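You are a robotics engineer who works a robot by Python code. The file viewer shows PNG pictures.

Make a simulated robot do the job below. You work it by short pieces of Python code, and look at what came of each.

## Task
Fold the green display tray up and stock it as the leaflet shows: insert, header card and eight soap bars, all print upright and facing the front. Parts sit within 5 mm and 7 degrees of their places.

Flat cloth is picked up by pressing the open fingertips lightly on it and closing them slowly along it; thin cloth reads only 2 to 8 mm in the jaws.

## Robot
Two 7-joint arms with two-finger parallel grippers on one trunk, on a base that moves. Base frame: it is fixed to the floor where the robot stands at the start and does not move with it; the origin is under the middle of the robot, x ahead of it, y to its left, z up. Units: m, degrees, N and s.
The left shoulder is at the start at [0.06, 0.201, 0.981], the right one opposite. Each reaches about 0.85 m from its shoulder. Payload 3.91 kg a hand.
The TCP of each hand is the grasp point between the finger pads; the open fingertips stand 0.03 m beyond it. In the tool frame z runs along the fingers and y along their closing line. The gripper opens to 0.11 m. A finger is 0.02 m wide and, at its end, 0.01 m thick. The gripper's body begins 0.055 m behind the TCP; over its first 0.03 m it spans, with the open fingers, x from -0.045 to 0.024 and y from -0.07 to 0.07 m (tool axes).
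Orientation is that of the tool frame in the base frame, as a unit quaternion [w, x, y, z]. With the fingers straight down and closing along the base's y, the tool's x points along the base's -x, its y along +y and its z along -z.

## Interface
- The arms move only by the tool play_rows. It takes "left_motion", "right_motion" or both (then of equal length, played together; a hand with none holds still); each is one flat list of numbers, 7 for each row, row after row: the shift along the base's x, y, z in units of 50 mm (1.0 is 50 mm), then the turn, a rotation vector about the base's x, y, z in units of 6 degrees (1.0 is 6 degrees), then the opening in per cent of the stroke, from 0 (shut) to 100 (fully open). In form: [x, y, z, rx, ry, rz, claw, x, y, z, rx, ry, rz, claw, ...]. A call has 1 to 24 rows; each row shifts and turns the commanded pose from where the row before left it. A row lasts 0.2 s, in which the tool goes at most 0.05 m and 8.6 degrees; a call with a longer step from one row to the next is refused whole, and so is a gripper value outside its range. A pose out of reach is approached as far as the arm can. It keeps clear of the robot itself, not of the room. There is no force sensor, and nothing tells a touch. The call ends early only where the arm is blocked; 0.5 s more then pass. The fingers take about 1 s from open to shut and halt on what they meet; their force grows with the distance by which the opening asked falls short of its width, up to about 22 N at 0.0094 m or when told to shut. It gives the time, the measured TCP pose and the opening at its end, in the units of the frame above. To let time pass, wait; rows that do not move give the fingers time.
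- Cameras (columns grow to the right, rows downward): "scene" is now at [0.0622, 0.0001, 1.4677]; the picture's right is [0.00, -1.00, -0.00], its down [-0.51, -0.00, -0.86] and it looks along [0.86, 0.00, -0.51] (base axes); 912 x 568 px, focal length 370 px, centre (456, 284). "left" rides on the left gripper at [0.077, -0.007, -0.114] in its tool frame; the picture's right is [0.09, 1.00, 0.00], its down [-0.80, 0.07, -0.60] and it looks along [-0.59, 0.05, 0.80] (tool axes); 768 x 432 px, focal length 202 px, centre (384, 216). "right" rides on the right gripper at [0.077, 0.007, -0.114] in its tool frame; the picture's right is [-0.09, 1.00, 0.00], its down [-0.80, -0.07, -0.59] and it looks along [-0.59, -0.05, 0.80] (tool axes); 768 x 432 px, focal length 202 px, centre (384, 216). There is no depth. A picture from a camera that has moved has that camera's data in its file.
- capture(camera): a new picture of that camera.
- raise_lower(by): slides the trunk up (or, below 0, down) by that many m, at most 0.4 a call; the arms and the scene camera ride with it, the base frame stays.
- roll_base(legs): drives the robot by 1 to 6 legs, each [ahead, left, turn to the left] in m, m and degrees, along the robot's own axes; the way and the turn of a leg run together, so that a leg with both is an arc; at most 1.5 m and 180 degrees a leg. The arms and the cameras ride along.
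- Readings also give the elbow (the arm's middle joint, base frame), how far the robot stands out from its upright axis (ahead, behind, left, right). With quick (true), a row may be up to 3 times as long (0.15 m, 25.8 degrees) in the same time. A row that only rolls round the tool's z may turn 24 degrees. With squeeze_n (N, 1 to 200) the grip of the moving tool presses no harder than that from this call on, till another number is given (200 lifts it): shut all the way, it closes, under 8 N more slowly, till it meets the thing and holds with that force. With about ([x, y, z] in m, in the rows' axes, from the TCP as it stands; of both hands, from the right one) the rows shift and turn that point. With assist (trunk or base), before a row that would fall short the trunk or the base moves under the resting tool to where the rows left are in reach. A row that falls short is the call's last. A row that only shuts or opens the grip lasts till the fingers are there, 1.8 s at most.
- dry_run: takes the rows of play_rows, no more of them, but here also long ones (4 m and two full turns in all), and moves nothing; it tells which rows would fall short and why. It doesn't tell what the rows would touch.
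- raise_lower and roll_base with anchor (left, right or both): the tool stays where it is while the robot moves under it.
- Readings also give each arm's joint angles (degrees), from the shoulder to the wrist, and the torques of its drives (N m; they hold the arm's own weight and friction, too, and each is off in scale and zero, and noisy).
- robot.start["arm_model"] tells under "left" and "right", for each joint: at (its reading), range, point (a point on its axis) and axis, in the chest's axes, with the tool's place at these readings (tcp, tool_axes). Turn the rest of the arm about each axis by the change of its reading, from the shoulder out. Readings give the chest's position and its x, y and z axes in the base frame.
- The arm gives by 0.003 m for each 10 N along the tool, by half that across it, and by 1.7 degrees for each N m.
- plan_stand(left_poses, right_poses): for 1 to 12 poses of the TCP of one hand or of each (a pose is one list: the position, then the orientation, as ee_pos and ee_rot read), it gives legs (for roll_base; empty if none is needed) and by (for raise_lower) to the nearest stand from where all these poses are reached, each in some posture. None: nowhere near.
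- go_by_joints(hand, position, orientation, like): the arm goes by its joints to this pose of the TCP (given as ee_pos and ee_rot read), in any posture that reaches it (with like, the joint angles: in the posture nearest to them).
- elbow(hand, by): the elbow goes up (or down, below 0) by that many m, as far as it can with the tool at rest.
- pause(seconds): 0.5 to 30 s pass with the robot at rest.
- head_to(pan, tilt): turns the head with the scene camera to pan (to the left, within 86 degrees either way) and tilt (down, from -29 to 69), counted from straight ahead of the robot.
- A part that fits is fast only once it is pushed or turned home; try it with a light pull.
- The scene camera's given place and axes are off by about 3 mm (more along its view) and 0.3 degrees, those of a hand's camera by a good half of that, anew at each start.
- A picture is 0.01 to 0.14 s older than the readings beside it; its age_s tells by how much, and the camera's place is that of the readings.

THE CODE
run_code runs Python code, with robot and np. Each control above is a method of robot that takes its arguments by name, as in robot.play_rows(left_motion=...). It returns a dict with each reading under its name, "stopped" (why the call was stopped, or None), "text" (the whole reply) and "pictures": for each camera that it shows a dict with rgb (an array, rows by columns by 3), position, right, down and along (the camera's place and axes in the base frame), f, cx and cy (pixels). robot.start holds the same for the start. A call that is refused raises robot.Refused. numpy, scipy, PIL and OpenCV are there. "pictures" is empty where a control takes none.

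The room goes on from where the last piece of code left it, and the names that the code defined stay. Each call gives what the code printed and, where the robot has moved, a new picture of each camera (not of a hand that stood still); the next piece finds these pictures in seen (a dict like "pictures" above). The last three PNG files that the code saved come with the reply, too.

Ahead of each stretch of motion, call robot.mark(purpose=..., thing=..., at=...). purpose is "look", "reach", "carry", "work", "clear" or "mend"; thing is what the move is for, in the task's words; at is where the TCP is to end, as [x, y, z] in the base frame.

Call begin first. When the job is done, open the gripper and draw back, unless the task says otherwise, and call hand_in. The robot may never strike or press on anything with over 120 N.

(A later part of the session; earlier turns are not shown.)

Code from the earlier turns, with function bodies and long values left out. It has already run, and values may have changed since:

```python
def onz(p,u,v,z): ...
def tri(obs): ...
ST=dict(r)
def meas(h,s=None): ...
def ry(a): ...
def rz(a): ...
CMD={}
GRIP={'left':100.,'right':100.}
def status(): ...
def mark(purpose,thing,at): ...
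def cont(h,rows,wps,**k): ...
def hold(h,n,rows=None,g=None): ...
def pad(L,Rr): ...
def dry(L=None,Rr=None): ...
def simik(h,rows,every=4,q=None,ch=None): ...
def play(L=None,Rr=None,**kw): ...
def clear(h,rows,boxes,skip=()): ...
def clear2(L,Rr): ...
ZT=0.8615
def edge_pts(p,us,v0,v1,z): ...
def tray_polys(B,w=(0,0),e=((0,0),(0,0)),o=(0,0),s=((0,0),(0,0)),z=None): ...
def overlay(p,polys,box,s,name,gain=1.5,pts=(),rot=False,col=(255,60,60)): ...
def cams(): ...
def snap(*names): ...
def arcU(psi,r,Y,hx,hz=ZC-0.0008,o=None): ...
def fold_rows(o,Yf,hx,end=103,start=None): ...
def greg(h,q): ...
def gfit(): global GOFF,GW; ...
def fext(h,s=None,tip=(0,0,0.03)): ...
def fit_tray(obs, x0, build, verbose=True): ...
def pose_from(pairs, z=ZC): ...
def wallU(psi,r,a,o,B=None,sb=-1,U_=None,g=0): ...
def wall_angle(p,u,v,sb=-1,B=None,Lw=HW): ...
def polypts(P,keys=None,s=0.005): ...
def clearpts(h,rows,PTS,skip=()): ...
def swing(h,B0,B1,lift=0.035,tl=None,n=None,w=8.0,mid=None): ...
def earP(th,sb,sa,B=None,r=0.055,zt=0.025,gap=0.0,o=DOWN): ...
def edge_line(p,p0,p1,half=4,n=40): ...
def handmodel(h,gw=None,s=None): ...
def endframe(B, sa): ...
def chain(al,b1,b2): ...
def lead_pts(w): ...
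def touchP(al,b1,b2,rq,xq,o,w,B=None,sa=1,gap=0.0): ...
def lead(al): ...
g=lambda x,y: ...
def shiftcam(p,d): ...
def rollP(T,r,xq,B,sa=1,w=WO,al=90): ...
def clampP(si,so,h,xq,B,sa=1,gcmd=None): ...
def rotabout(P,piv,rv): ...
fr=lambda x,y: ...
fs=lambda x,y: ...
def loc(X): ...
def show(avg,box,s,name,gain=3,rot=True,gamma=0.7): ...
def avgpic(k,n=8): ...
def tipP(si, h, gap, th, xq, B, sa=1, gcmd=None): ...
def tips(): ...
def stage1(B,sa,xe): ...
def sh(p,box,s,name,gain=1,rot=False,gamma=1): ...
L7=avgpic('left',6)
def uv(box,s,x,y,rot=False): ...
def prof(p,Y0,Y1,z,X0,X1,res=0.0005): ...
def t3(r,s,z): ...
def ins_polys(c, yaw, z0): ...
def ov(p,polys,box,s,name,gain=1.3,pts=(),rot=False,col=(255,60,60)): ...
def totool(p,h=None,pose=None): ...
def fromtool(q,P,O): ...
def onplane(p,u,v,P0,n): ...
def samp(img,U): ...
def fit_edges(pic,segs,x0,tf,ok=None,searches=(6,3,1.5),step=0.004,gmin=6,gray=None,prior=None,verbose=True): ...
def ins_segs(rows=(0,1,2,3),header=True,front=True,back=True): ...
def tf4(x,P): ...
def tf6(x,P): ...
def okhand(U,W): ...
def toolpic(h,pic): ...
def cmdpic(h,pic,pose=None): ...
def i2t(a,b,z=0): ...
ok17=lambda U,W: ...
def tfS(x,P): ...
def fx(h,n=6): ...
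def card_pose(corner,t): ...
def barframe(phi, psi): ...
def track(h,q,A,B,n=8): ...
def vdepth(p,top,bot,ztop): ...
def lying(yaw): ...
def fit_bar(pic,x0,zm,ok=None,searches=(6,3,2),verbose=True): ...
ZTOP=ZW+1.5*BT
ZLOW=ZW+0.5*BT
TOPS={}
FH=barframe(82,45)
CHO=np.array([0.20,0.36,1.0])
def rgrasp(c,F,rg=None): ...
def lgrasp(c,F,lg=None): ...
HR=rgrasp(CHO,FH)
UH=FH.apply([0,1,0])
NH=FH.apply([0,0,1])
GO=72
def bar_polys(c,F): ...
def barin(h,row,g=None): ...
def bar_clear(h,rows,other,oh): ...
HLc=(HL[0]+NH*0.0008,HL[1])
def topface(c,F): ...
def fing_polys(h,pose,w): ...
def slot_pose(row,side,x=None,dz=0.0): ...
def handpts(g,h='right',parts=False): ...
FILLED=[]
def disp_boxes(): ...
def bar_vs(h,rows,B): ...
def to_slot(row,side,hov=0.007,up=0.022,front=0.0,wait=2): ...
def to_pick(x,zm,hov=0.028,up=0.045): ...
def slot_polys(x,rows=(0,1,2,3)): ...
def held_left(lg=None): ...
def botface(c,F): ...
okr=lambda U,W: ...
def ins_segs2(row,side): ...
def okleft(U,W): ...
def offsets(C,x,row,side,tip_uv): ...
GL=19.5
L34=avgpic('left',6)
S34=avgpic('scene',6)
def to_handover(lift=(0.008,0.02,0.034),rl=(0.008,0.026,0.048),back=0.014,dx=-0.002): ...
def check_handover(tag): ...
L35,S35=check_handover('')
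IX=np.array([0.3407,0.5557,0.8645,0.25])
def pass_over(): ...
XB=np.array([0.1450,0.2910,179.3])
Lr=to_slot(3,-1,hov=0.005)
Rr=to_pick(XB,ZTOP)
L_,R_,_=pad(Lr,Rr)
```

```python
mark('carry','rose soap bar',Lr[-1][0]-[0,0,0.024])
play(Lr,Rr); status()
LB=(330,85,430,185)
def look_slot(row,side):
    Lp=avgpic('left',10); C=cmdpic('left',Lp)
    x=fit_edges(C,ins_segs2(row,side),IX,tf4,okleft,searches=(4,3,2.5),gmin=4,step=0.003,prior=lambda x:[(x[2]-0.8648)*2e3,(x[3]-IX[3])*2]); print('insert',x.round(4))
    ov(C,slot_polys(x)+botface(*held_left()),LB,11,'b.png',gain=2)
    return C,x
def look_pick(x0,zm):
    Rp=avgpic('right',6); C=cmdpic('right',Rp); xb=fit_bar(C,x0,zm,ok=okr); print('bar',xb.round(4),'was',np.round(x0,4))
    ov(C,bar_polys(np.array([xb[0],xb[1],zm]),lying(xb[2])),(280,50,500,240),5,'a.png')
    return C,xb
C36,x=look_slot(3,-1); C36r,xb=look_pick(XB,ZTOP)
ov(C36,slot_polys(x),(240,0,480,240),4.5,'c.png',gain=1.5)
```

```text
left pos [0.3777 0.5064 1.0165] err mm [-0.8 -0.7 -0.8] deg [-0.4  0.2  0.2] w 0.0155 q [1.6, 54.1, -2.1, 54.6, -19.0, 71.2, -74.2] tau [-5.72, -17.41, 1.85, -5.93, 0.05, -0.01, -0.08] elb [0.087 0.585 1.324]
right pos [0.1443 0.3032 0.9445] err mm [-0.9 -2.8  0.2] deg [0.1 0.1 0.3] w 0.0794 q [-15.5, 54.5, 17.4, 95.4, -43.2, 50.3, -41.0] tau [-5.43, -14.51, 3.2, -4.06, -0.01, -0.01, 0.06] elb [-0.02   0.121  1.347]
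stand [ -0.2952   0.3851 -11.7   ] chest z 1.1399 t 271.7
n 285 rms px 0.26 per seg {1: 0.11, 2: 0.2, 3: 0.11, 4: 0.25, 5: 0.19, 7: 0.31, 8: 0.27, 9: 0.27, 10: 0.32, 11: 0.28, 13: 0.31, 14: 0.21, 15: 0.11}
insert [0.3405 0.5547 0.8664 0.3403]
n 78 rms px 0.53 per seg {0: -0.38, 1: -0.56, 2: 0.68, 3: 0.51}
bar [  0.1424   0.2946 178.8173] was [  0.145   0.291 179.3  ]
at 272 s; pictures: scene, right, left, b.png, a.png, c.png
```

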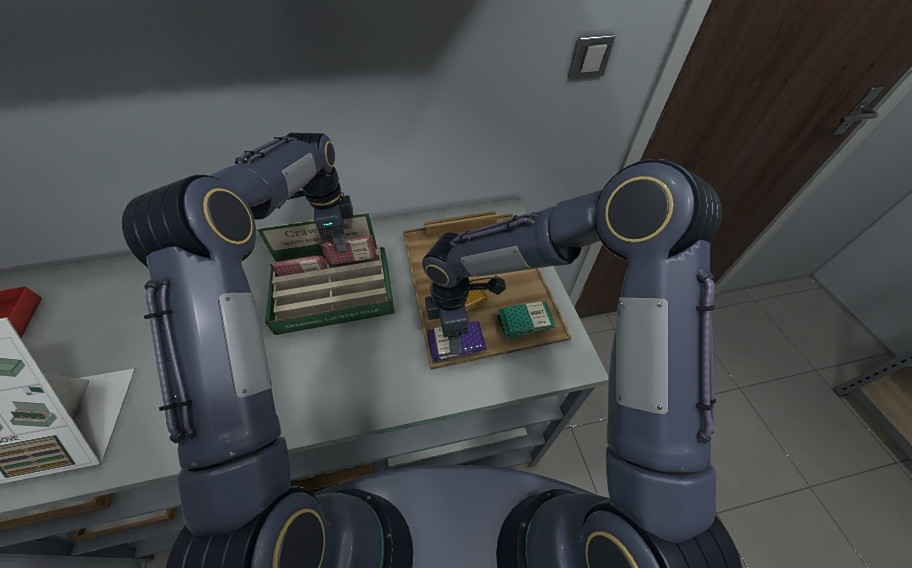

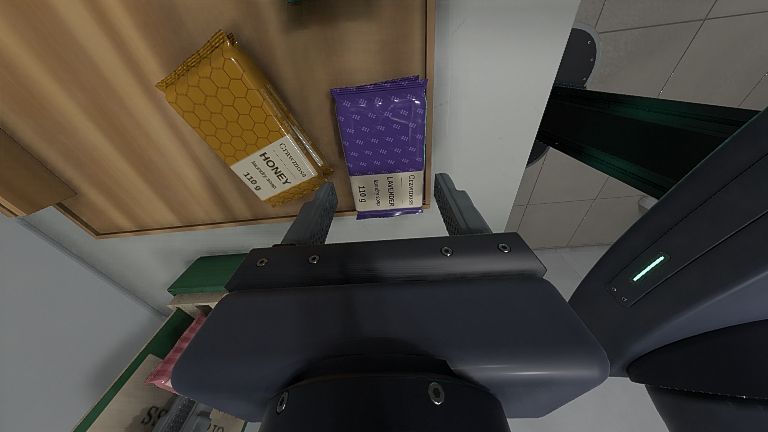

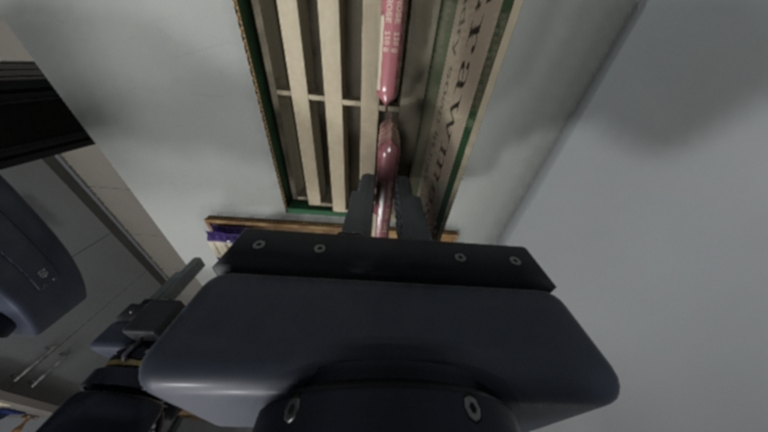

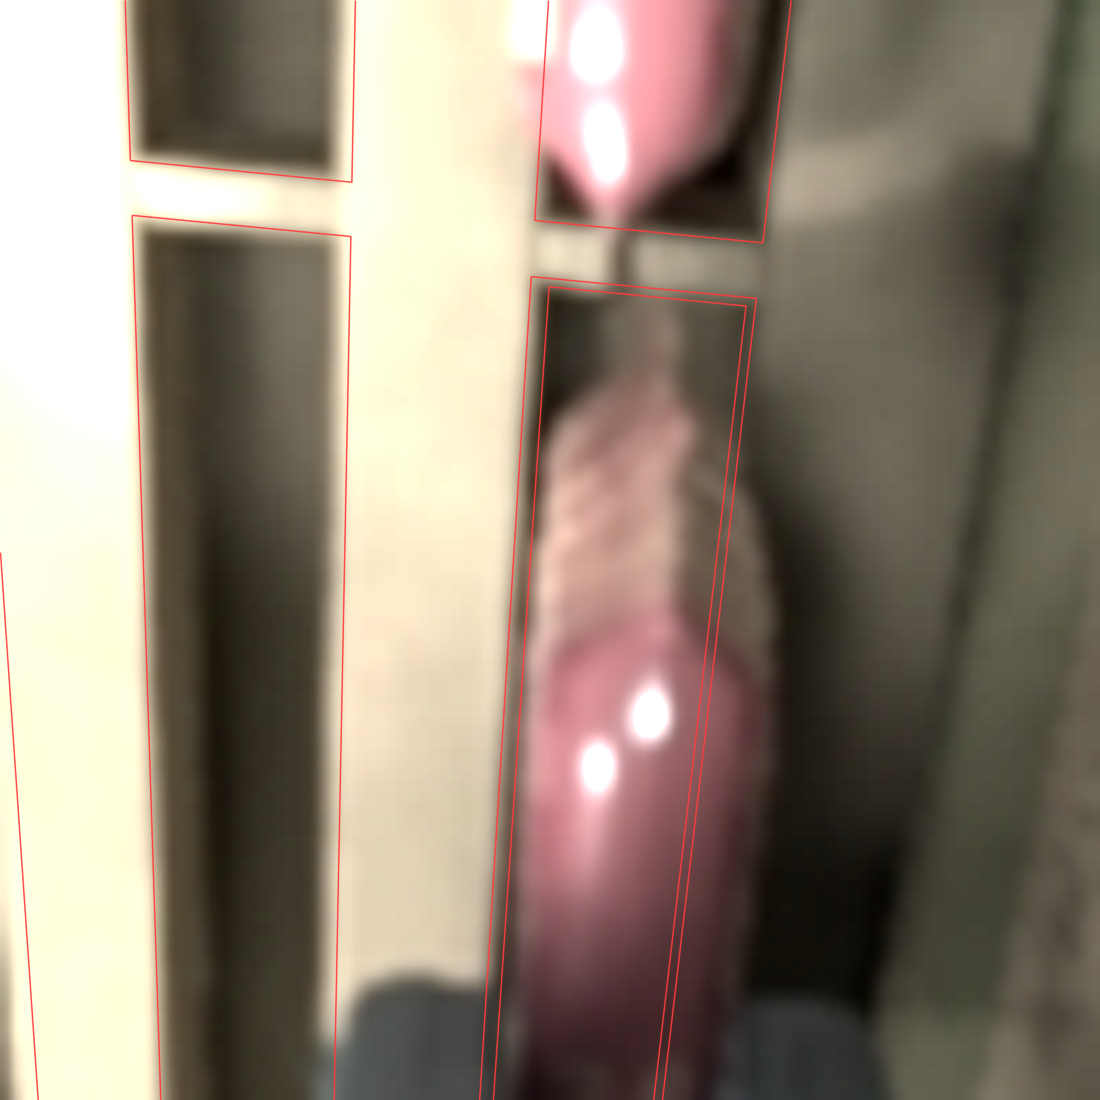

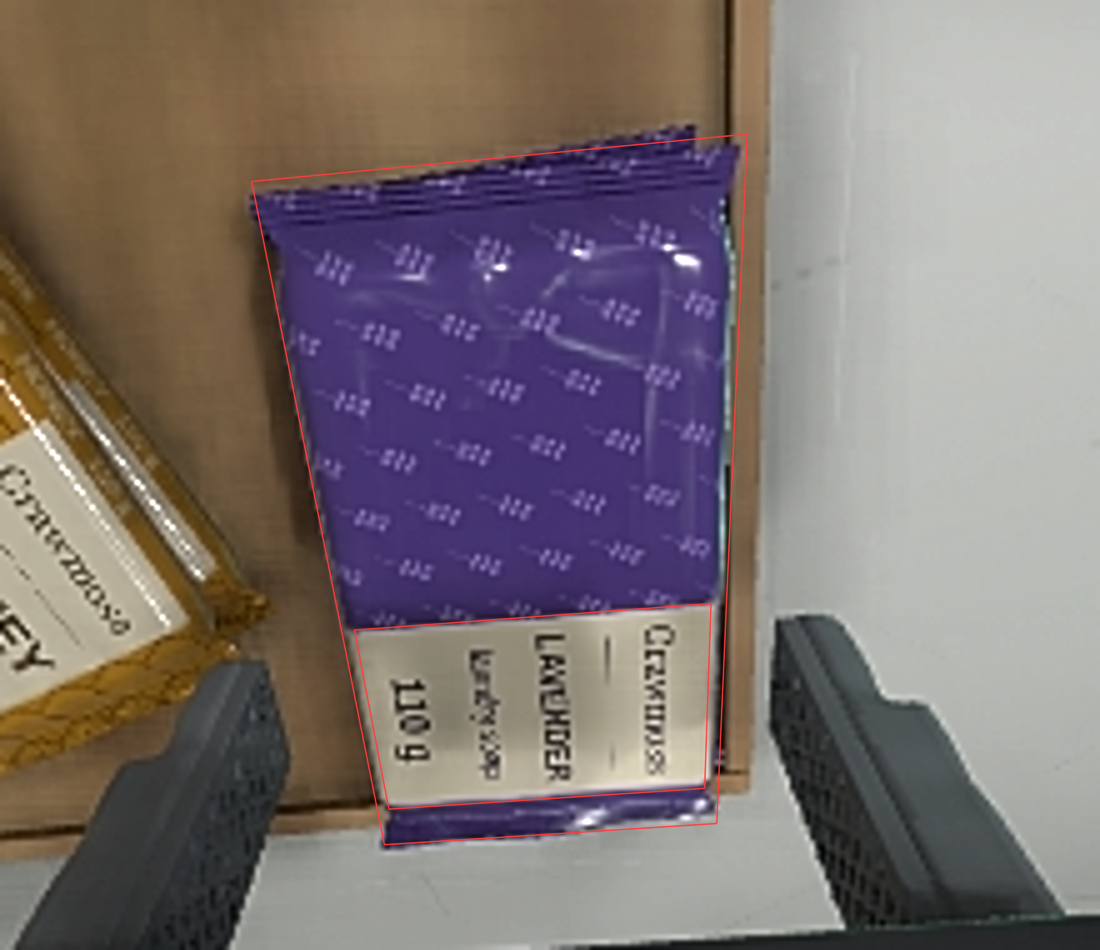

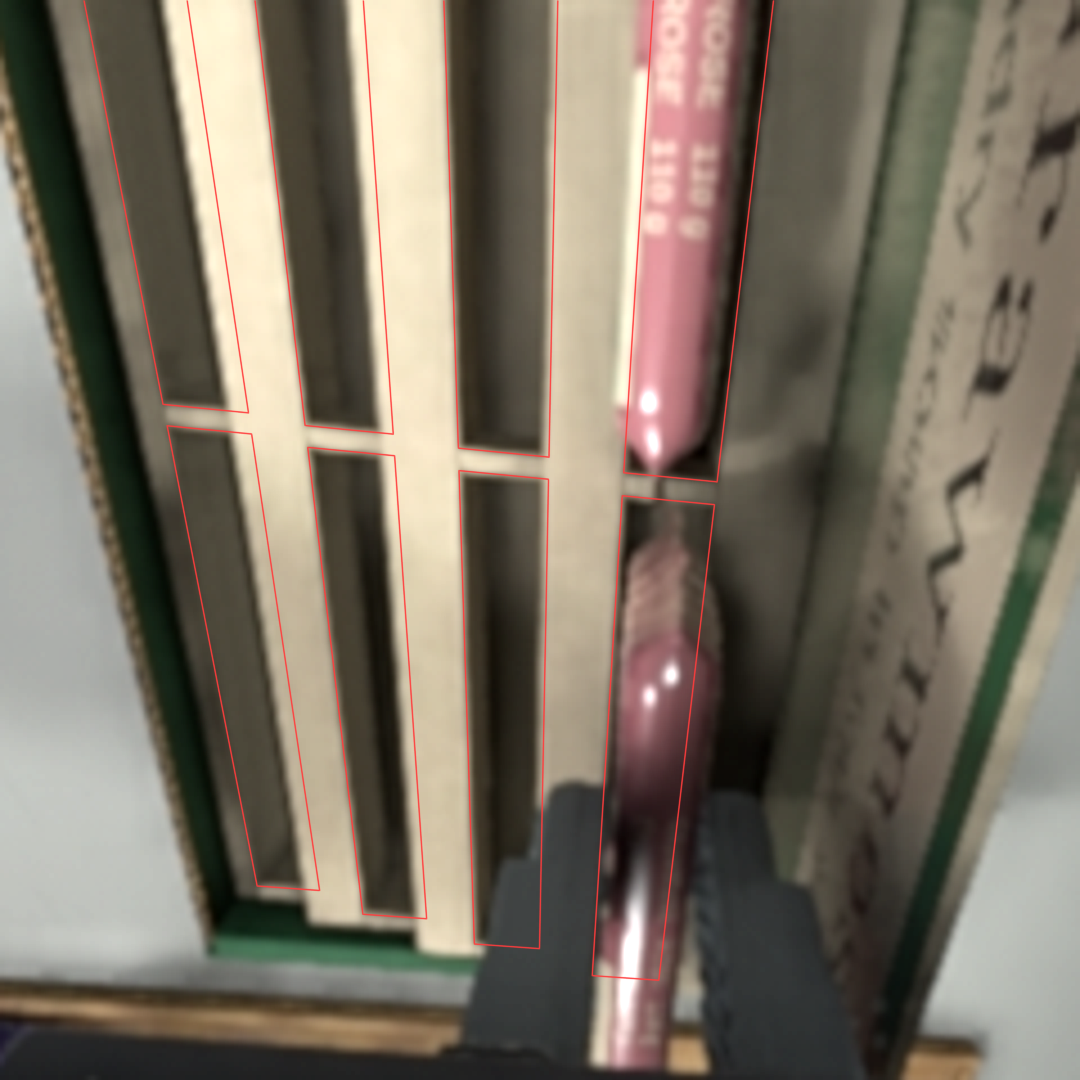

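```python
def insert_and_pick(d,zend,xb,zm,dyaw=0.0,first=(-0.0005,-0.003,-0.007,-0.011),dz=-0.0005):
    p,o=CMD['left']; p=p+[d[0],d[1],0]; o=rz(dyaw)*o
    Lr=[(p+[0,0,z],o,0) for z in first]; Rr=None
    if xb is not None:
        yaw=xb[2]; F=lying(yaw); c=np.array([xb[0],xb[1],zm+dz])+F.apply([-0.0006,-0.0005,0]); P,O=rgrasp(c,F); h=CMD['right'][0][2]-P[2]
        Rr=[(P+[0,0,h*k],O,GRIP['right']) for k in (0.75,0.35,0.07,0.0)]
    play(Lr,Rr); f=fext('left'); e=meas('left')[0]-CMD['left'][0]; print('left',f,e.round(4),'right',fext('right'))
    if f[2]>1.5 and e[2]>0.001: print('BLOCKED'); return False
    z0=CMD['left'][0][2]; n=max(3,int(np.ceil((z0-zend)/0.007)))
    ks=np.r_[np.arange(1,n)/(n-0.6),1]
    play([(np.array([p[0],p[1],z0+(zend-z0)*k]),o,0) for k in ks],hold('right',len(ks),g=0) if xb is not None else None)
    print('left',fext('left'),(meas('left')[0]-CMD['left'][0]).round(4),'z',CMD['left'][0][2].round(4),'right grip',ST['right_grip_width']); return True
d=offsets(C36,x,3,-1,uv(LB,11,652,305))
ok=insert_and_pick([-0.0003,-0.0014],0.9935,xb,ZTOP)
L37=avgpic('left',6); sh(L37,(300,40,500,240),5,'a.png',gain=2)
```

```text
tip [0.3786 0.5523 0.936 ] in bar [-0.0573 -0.0338 -0.0004] slot end [0.378  0.5529 0.9322] end-tip [-0.0006  0.0006 -0.0038] hand yaw 0.25 insert yaw 0.34
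left [ 0.1 -0.3 -0.5] [ 0.0002 -0.0011 -0.0016] right [ 0.1  0.  -1.2]
left [ 0.3 -0.1 -1.4] [ 0.0001 -0.0008 -0.0018] z 0.9935 right grip 0.0684
at 274 s; pictures: scene, right, left, a.png
```

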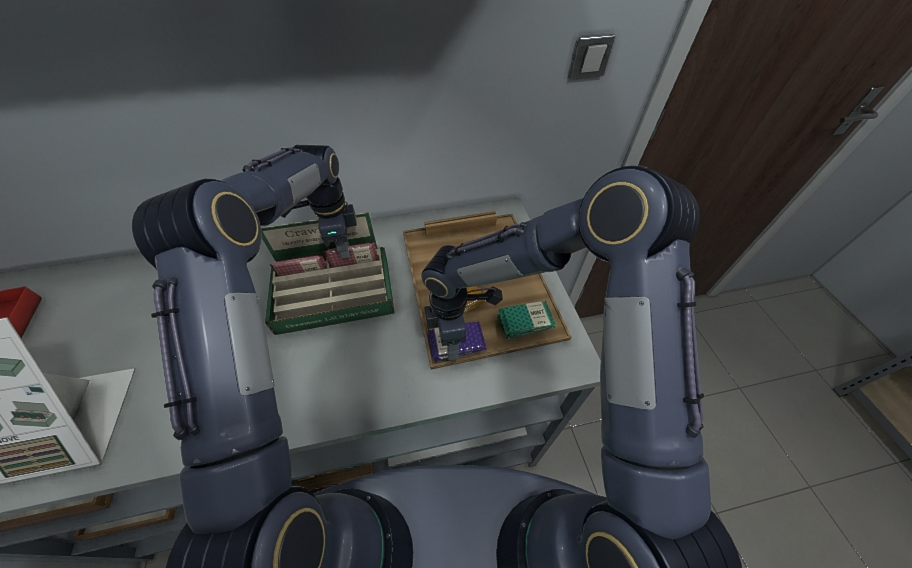

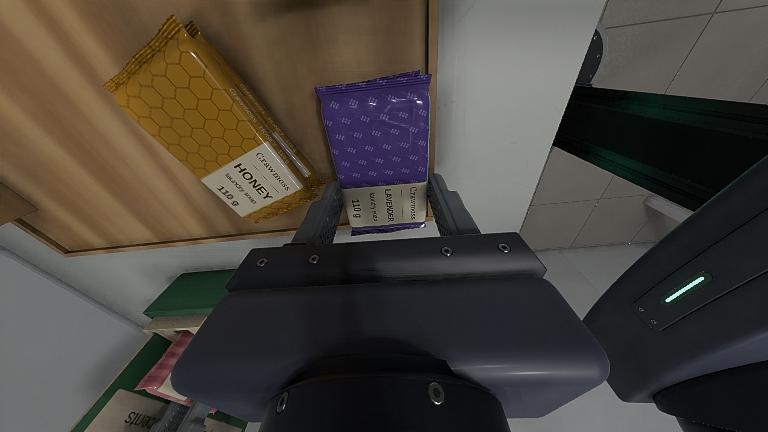

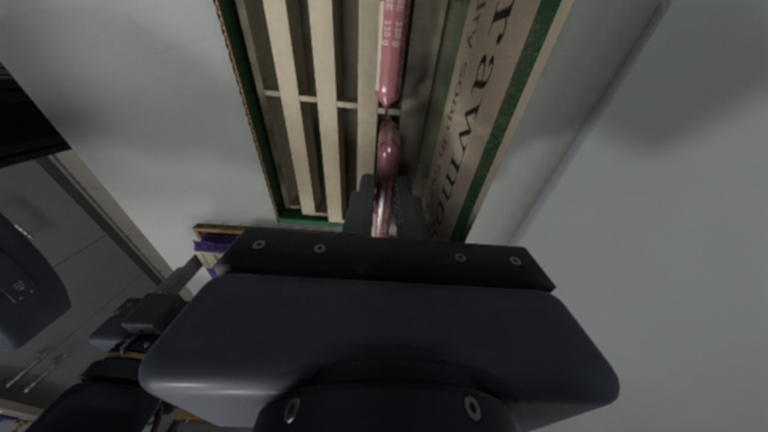

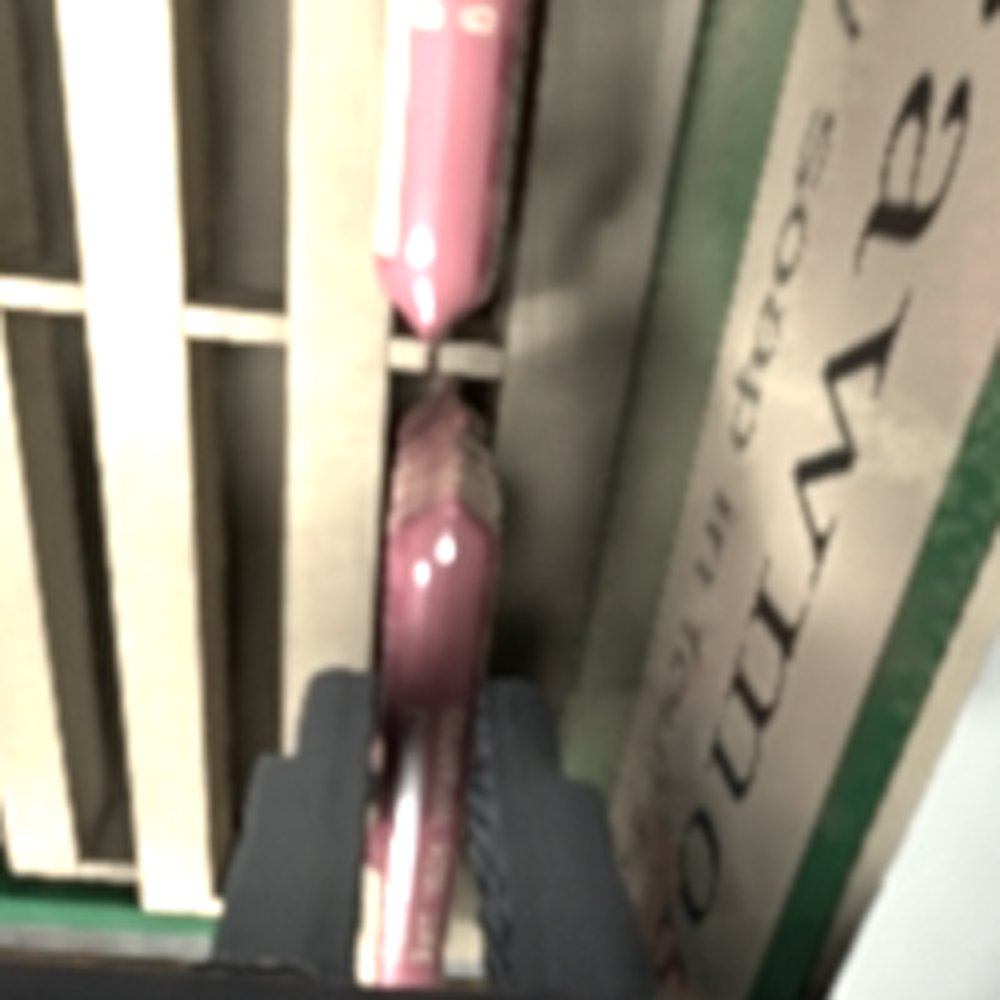

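```python
def release_and_meet(row,side,thing,nxt,**k):
    mark('clear',thing,CMD['left'][0]+[0,0,0.03])
    play(hold('left',1,g=GL)); 
    if ST['left_grip_width']<0.019: play(hold('left',1))
    FILLED.append((row,side))
    Lr,Rr=to_handover(**k); clear2(Lr,Rr); bar_clear('right',Rr,Lr,'left'); clear('left',Lr[2:],disp_boxes()); bar_vs('right',Rr,disp_boxes())
    mark('carry',nxt,HR[0])
    return Lr,Rr
Lr,Rr=release_and_meet(3,-1,'rose soap bar','lavender soap bar'); dry(Lr,Rr)
L38=avgpic('left',4); sh(L38,(300,40,500,240),4,'a.png',gain=2)
```

```text
hand-hand (0.008, 21, array([-0.01 , -0.023,  0.03 ]), array([0.01 , 0.014, 0.002]))
bar-hand mm [239, 236, 234, 219, 194, 173, 154, 137, 119, 95, 71, 51, 40, 34, 34, 29, 24, 21, 12, 9, 9, 9] lowest [0.892, 0.91, 0.932, 0.932, 0.931, 0.931, 0.931, 0.931]
{('hdr', 'fing'): (0.0001, 0), ('bar3-1', 'fing'): (0.0272, 0), ('hdr', 'body'): (0.0375, 0)}
bar vs {}
dry 22 rows: every row is in reach
at 275 s; pictures: scene, left, a.png
```

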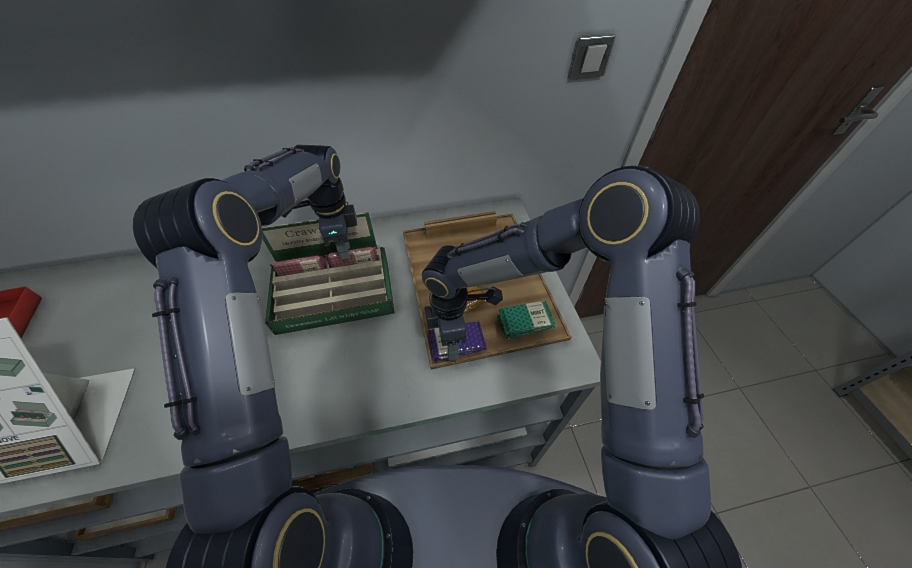

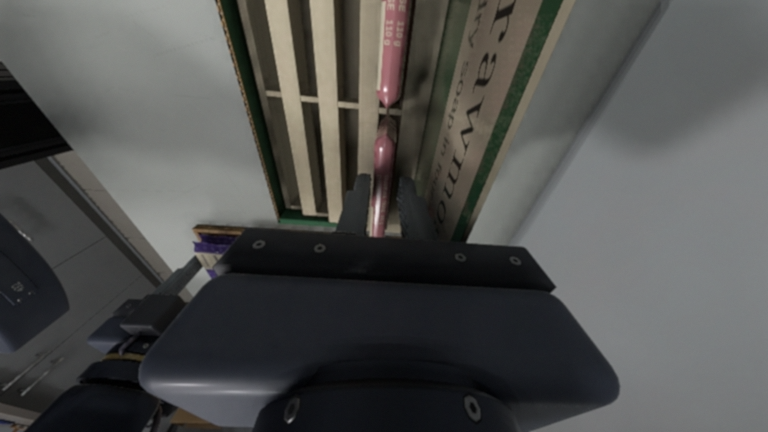

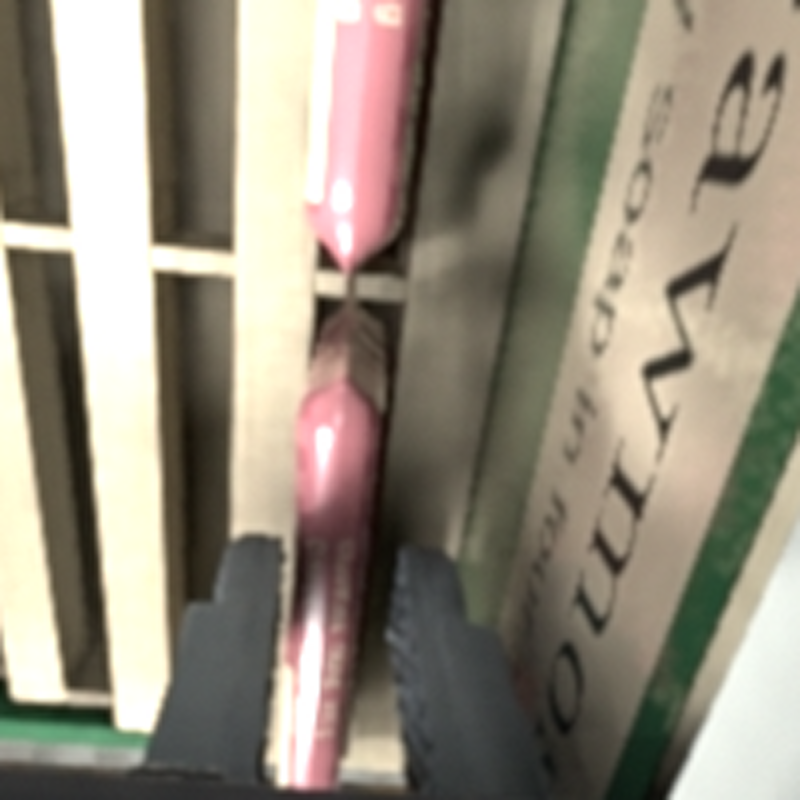

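```python
play(Lr,Rr); status()
L39,S39=check_handover('')
xl=fit_bar(S39,[0.1413,0.2915,179.3],ZLOW,searches=(4,2,1.5)); print(xl.round(4))
ov(S39,bar_polys(np.array([xl[0],xl[1],ZLOW]),lying(xl[2])),(415,300,505,380),11,'b.png',gain=1.5)
sh(L39,(365,55,485,155),9,'c.png',gain=1.4)
```

```text
left pos [0.1908 0.3922 1.0335] err mm [-1.9 -2.2 -0.7] deg [-0.2 -0.1  0.4] w 0.0355 q [8.1, 33.6, 4.3, 103.2, 32.0, 46.6, -23.8] tau [-3.41, -12.09, 3.24, -3.7, 0.63, 0.29, -0.06] elb [0.013 0.652 1.395]
right pos [0.2111 0.339  1.0182] err mm [-1.5 -2.3  1.4] deg [ 0.  -0.2  0.2] w 0.0684 q [1.4, 52.9, 24.3, 88.4, 9.2, 38.6, 2.4] tau [-5.91, -14.92, 4.98, -4.35, 0.61, -0.02, 0.02] elb [-0.031  0.047  1.329]
stand [ -0.2952   0.3851 -11.7   ] chest z 1.1399 t 279.6
n 78 rms px 0.26 per seg {0: 0.14, 1: 0.13, 2: 0.35, 3: 0.39}
[  0.1411   0.2916 183.1855]
at 280 s; pictures: scene, right, left, a.png, b.png, c.png
```

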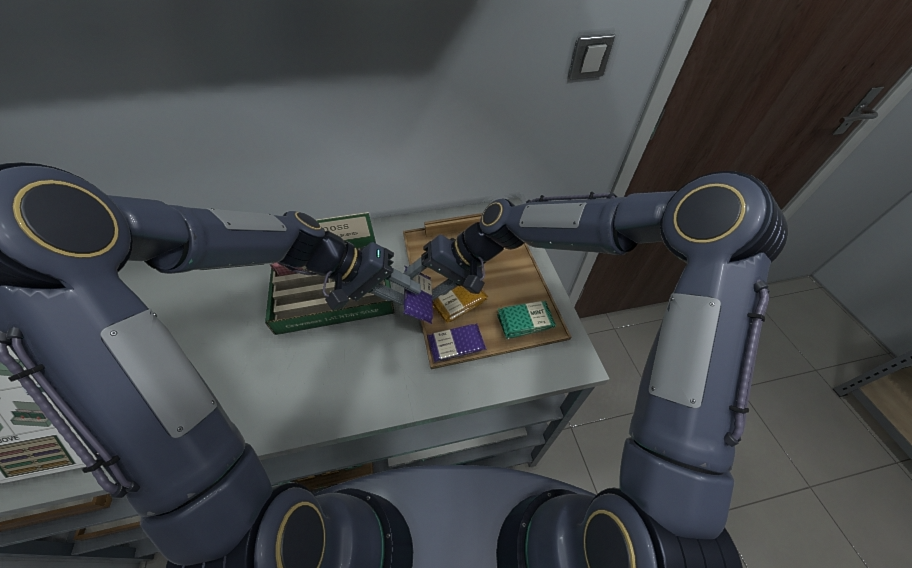

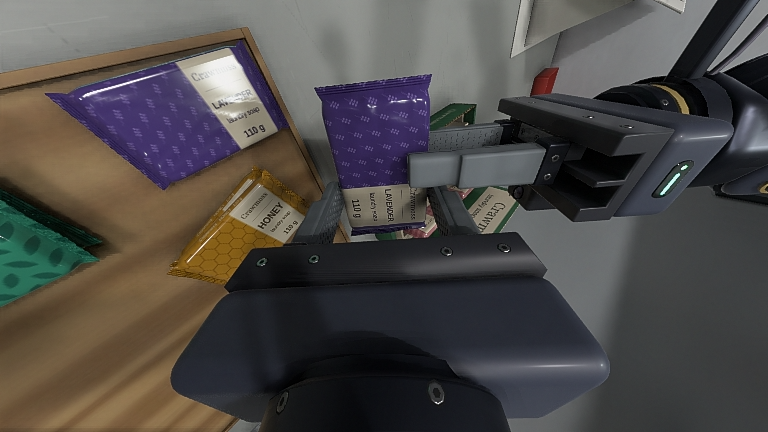

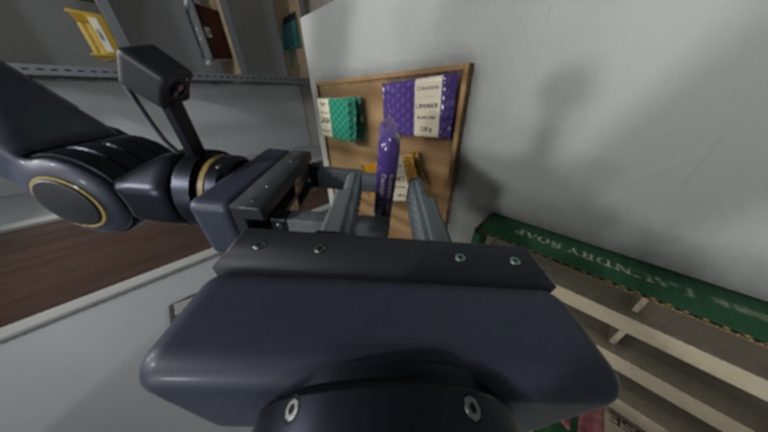

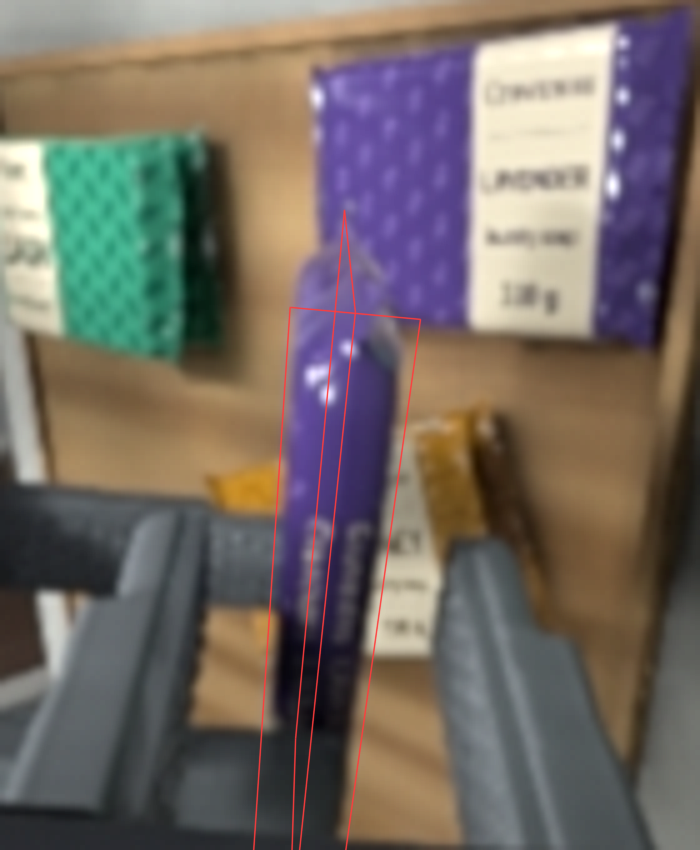

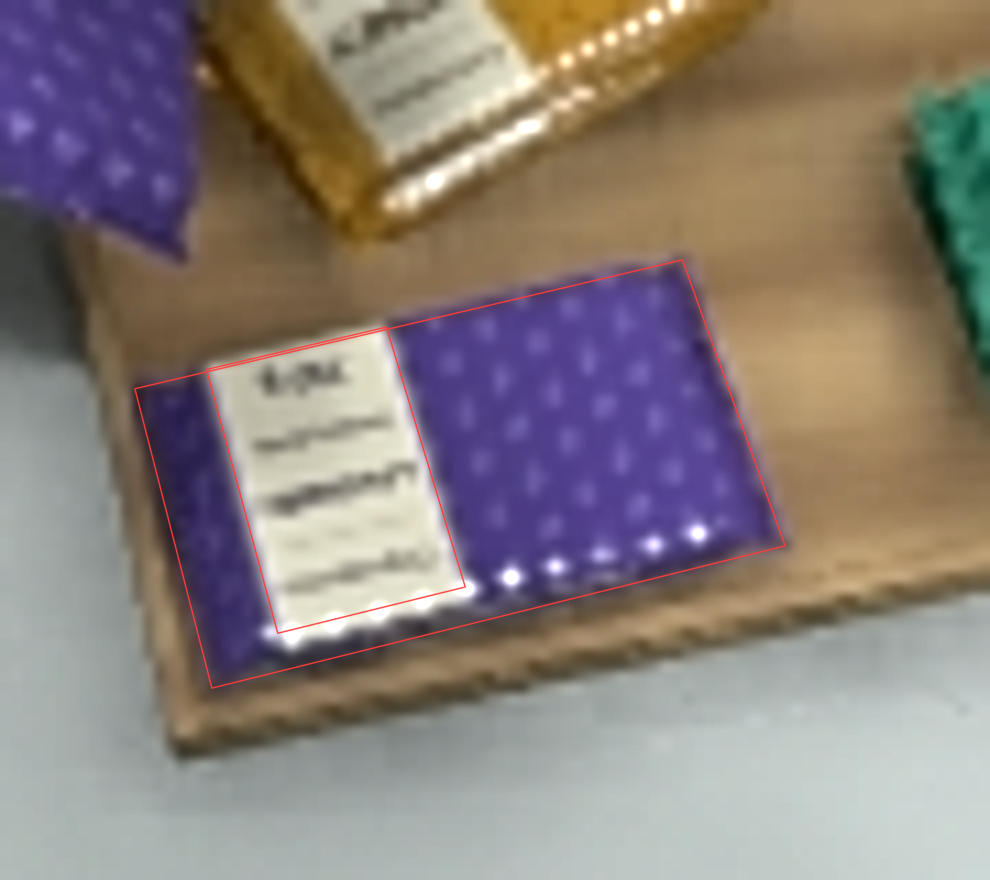

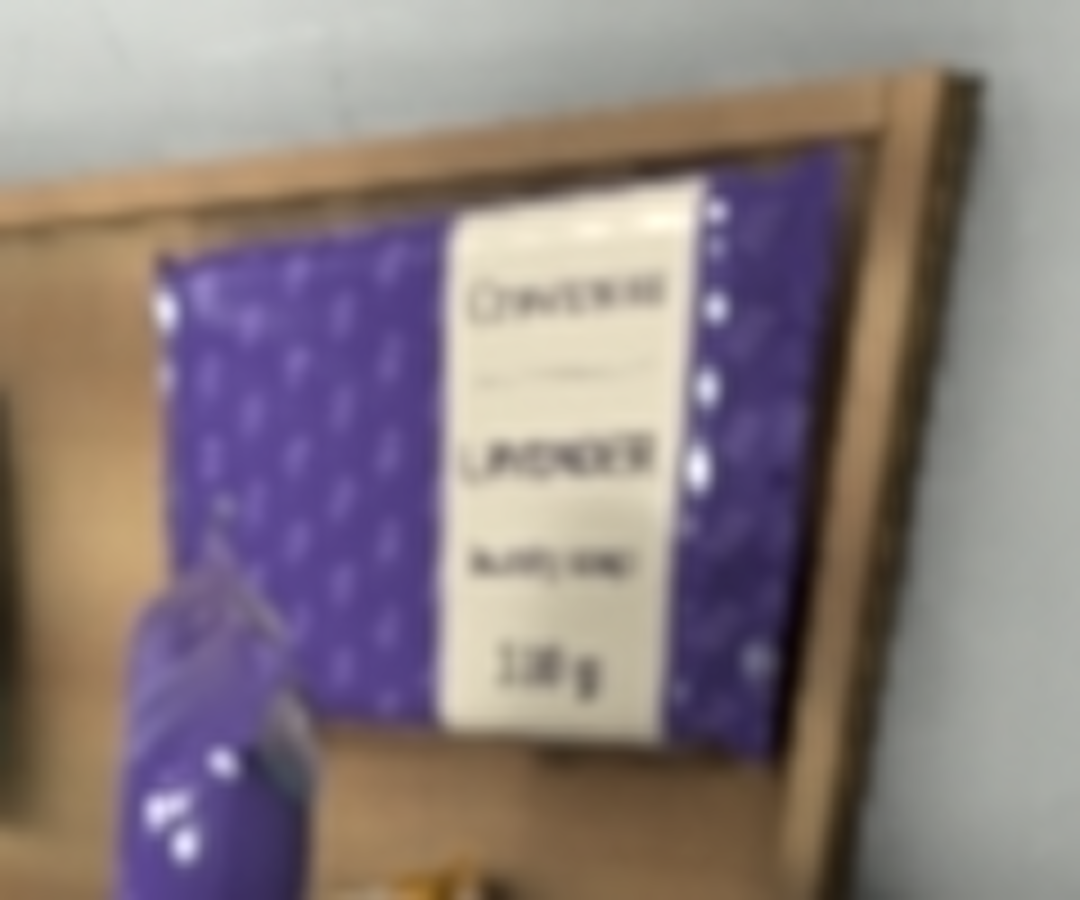

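```python
C39=cmdpic('left',L39)
print(tri([(C39,365+940/9,55+68/9),(S39,415+172/11,300+738/11)]))
print(vdepth(C39,(365+940/9,55+68/9),(365+985/9,55+80/9),0.874), onz(C39,365+985/9,55+80/9,ZT))
print('inner corner',onz(C39,365+880/9,55+132/9,0.874),'bar corner',onz(C39,365+848/9,55+140/9,ZLOW))
for u,v in [(435,20),(435,100),(426,20),(426,100)]: print(onz(C36r,u,v,0.874).round(4))
sh(C36r,(400,0,460,230),4.5,'a.png',gain=1.5)
sh(L7,(0,280,200,400),6,'b.png',gain=1.8,rot=True)
```

```text
(array([0.0987, 0.3569, 0.8688]), [array([-0.7,  0.5]), array([-0.2,  0.3])])
(np.float64(0.012), np.float64(0.33)) [0.0991 0.3598 0.8615]
inner corner [0.1044 0.3539 0.874 ] bar corner [0.1051 0.3515 0.8769]
[0.1012 0.2078 0.874 ]
[0.099  0.2543 0.874 ]
[0.1071 0.2072 0.874 ]
[0.1061 0.2536 0.874 ]
at 280 s; pictures: a.png, b.png
```

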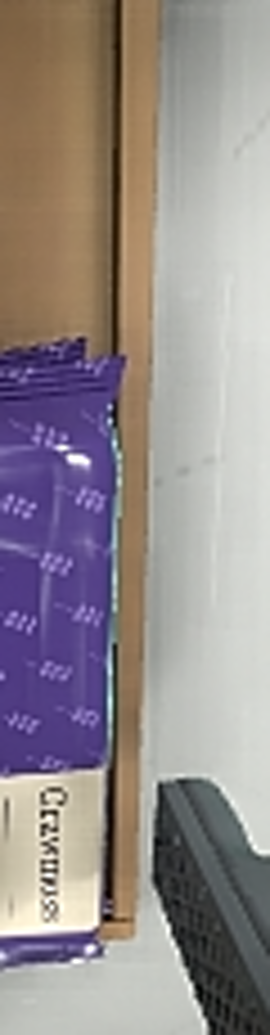

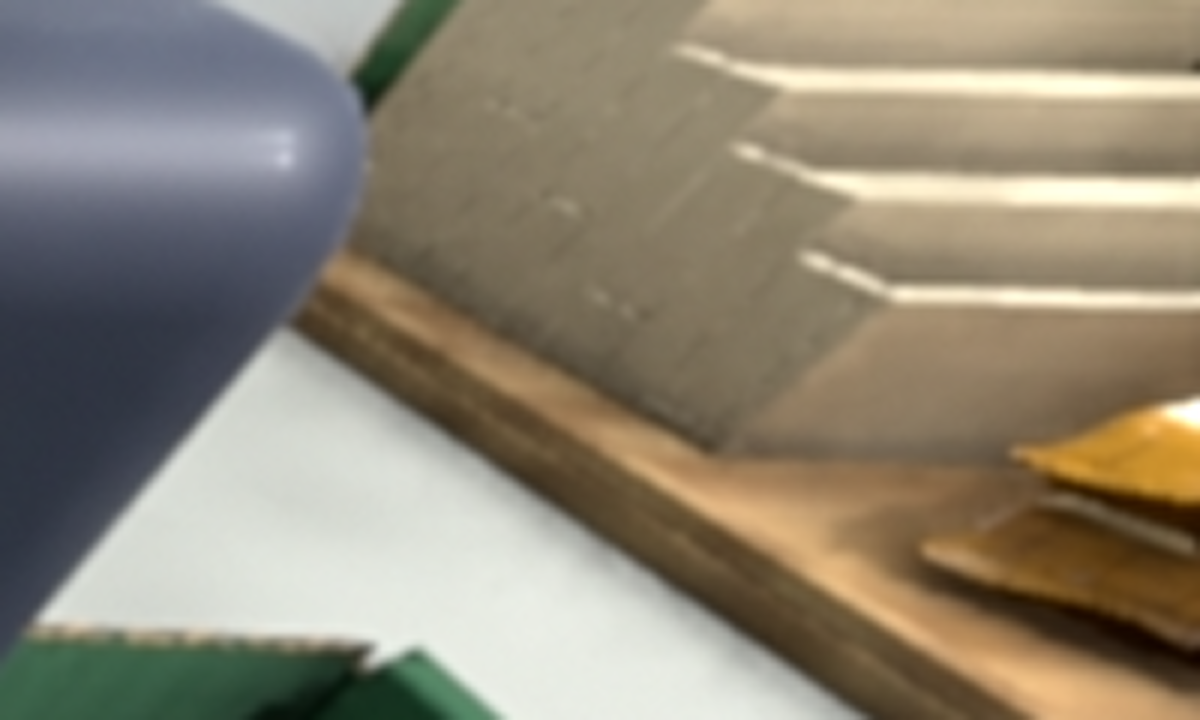

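```python
print('honey low corner',onz(C36r,280+270/5,50+603/5,ZLOW).round(4),'top',onz(C36r,280+215/5,50+637/5,ZTOP).round(4))
pass_over()
XB=xl+[0.0012,0.003,-0.4]; print(XB)
P,O=rgrasp(np.array([XB[0],XB[1],ZLOW]),lying(XB[2])); W=O.apply(handpts(GO,'right',True)['fing'])+P; W=W[(W[:,2]<0.9)&(W[:,0]>0.15)]; print('rear finger',W.min(0).round(4),W.max(0).round(4))
Lr=to_slot(2,1,hov=0.016,up=0.012,front=0.008); Rr=to_pick(XB,ZLOW,hov=0.044)
def chk(Lr,Rr):
    print(len(Lr),len(Rr)); dry(Lr,Rr); clear2(Lr,Rr); L_,R_,_=pad(Lr,Rr); bar_clear('left',L_,R_,'right'); clear('left',Lr,disp_boxes()); bar_vs('left',Lr,disp_boxes())
    print('right lowest',[round(float((r[1].apply(handpts(r[2],'right'))+r[0])[:,2].min()),3) for r in Rr][-5:])
chk(Lr,Rr)
```

```text
honey low corner [0.1928 0.3038 0.8768] top [0.1993 0.3027 0.8926]
left 0.0154 right 0.0793
[  0.1423   0.2946 182.7855]
rear finger [0.1807 0.3015 0.8706] [0.1956 0.3222 0.8986]
16 17
dry 17 rows: every row is in reach
hand-hand (0.0071, 0, array([-0.01 , -0.007,  0.002]), array([0.01 , 0.045, 0.025]))
bar-hand mm [5, 16, 19, 29, 45, 66, 91, 117, 141, 160, 180, 197, 206, 217, 235, 246, 244] lowest [0.971, 0.971, 0.968, 0.963, 0.959, 0.955, 0.951, 0.949]
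{('bar3+1', 'fing'): (0.0212, 15), ('hdr', 'body'): (0.028, 15)}
bar vs {'wall': (0.0189, 15), 'st1': (0.0269, 15), 'st2': (0.016, 15), 'st3': (0.0051, 15), 'bar3+1': (0.0145, 15), 'bar3-1': (0.0158, 15)}
right lowest [0.945, 0.942, 0.94, 0.932, 0.915]
at 282 s; pictures: scene, right, left
```

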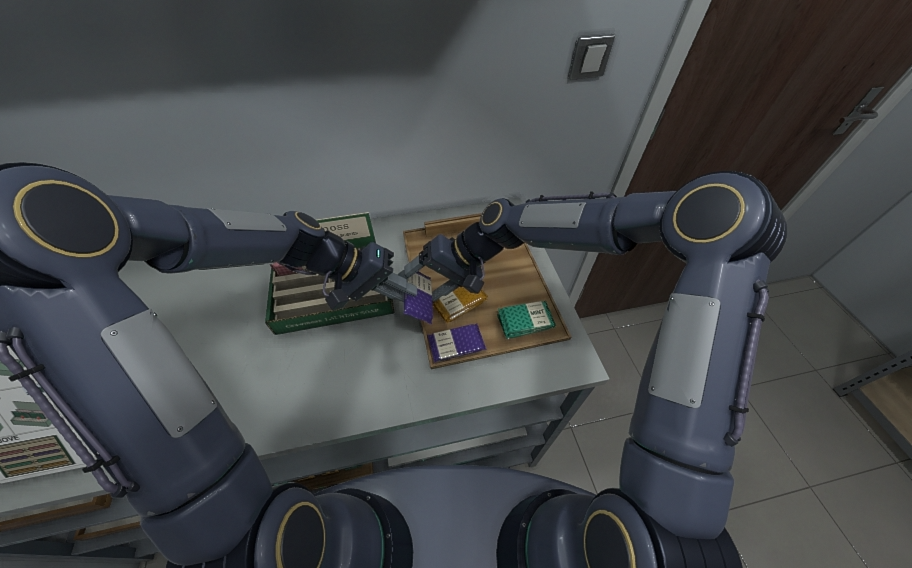

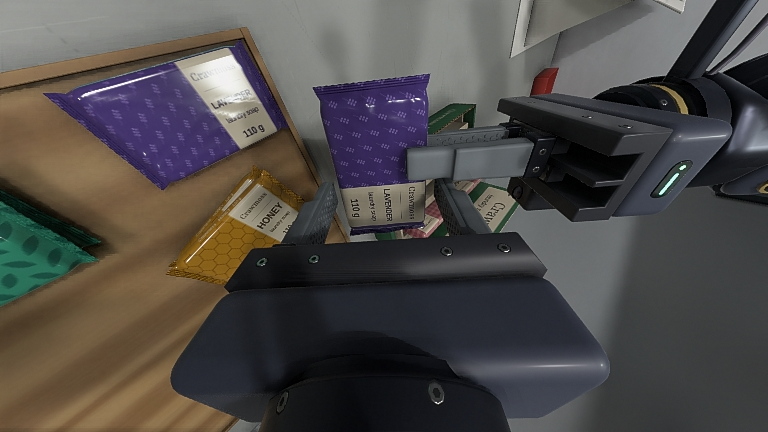

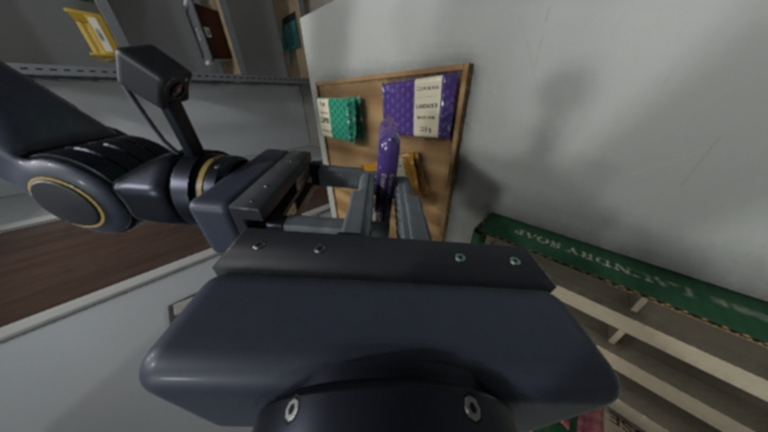

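```python
def to_slot(row,side,hov=0.005,up=0.024,dx=-0.002,wait=2):
    c,F=slot_pose(row,side,dz=hov); P,O=lgrasp(c+[dx,0,0],F)
    return cont('left',hold('left',wait),[(P+[-0.012,-0.012,up],O,0),(P,O,0)],v=0.036,w=8.0,rnd=0.45)
IX=np.array([0.3406,0.5552,0.865,0.28])
Lr=to_slot(2,1); Rr=to_pick(XB,ZLOW,hov=0.044); Rr=Rr[:6]+[(p,o,68.7) for p,o,g in Rr[6:]]
chk(Lr,Rr)
mark('carry','lavender soap bar',Lr[-1][0]-[0,0,0.034])
play(Lr,Rr); status()
C40,x=look_slot(2,1); C40r,xb=look_pick(XB,ZLOW)
```

```text
16 17
dry 17 rows: every row is in reach
hand-hand (0.0071, 0, array([-0.01 , -0.007,  0.002]), array([0.01 , 0.045, 0.025]))
bar-hand mm [5, 16, 19, 29, 46, 67, 92, 120, 143, 162, 183, 199, 208, 220, 238, 246, 244] lowest [0.971, 0.971, 0.968, 0.963, 0.959, 0.955, 0.952, 0.949]
{('bar3+1', 'fing'): (0.0158, 15), ('hdr', 'body'): (0.0186, 15)}
bar vs {'wall': (0.0084, 15), 'st0': (0.0273, 15), 'st1': (0.0164, 15), 'st2': (0.0055, 15), 'st3': (0.0018, 15), 'bar3+1': (0.0165, 15), 'bar3-1': (0.0177, 15)}
right lowest [0.945, 0.942, 0.94, 0.932, 0.915]
left pos [0.3426 0.6264 1.0053] err mm [ 0.4 -1.6 -1.6] deg [-0.1 -0.1  0.3] w 0.0154 q [13.2, 44.4, -2.5, 67.6, -19.4, 63.9, -84.3] tau [-5.14, -16.0, 2.17, -5.8, 0.05, 0.08, -0.07] elb [0.06  0.655 1.346]
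right pos [0.1409 0.307  0.9438] err mm [-0.7 -2.6 -0.8] deg [0.3 0.2 0.2] w 0.0753 q [-15.1, 54.8, 18.7, 95.9, -44.3, 50.7, -42.7] tau [-5.05, -13.95, 3.4, -3.79, -0.05, 0.04, -0.02] elb [-0.017  0.119  1.349]
stand [ -0.2952   0.3851 -11.7   ] chest z 1.1394 t 286.1
n 116 rms px 0.28 per seg {0: -0.09, 1: 0.47, 2: 0.21, 3: 0.24, 5: 0.36, 6: 0.09, 9: -0.0, 10: -0.06}
insert [0.338  0.5556 0.8663 0.0852]
n 78 rms px 0.39 per seg {0: -0.35, 1: -0.46, 2: 0.26, 3: 0.28}
bar [  0.1432   0.294  183.4992] was [  0.1423   0.2946 182.7855]
at 286 s; pictures: scene, right, left, b.png, a.png
```

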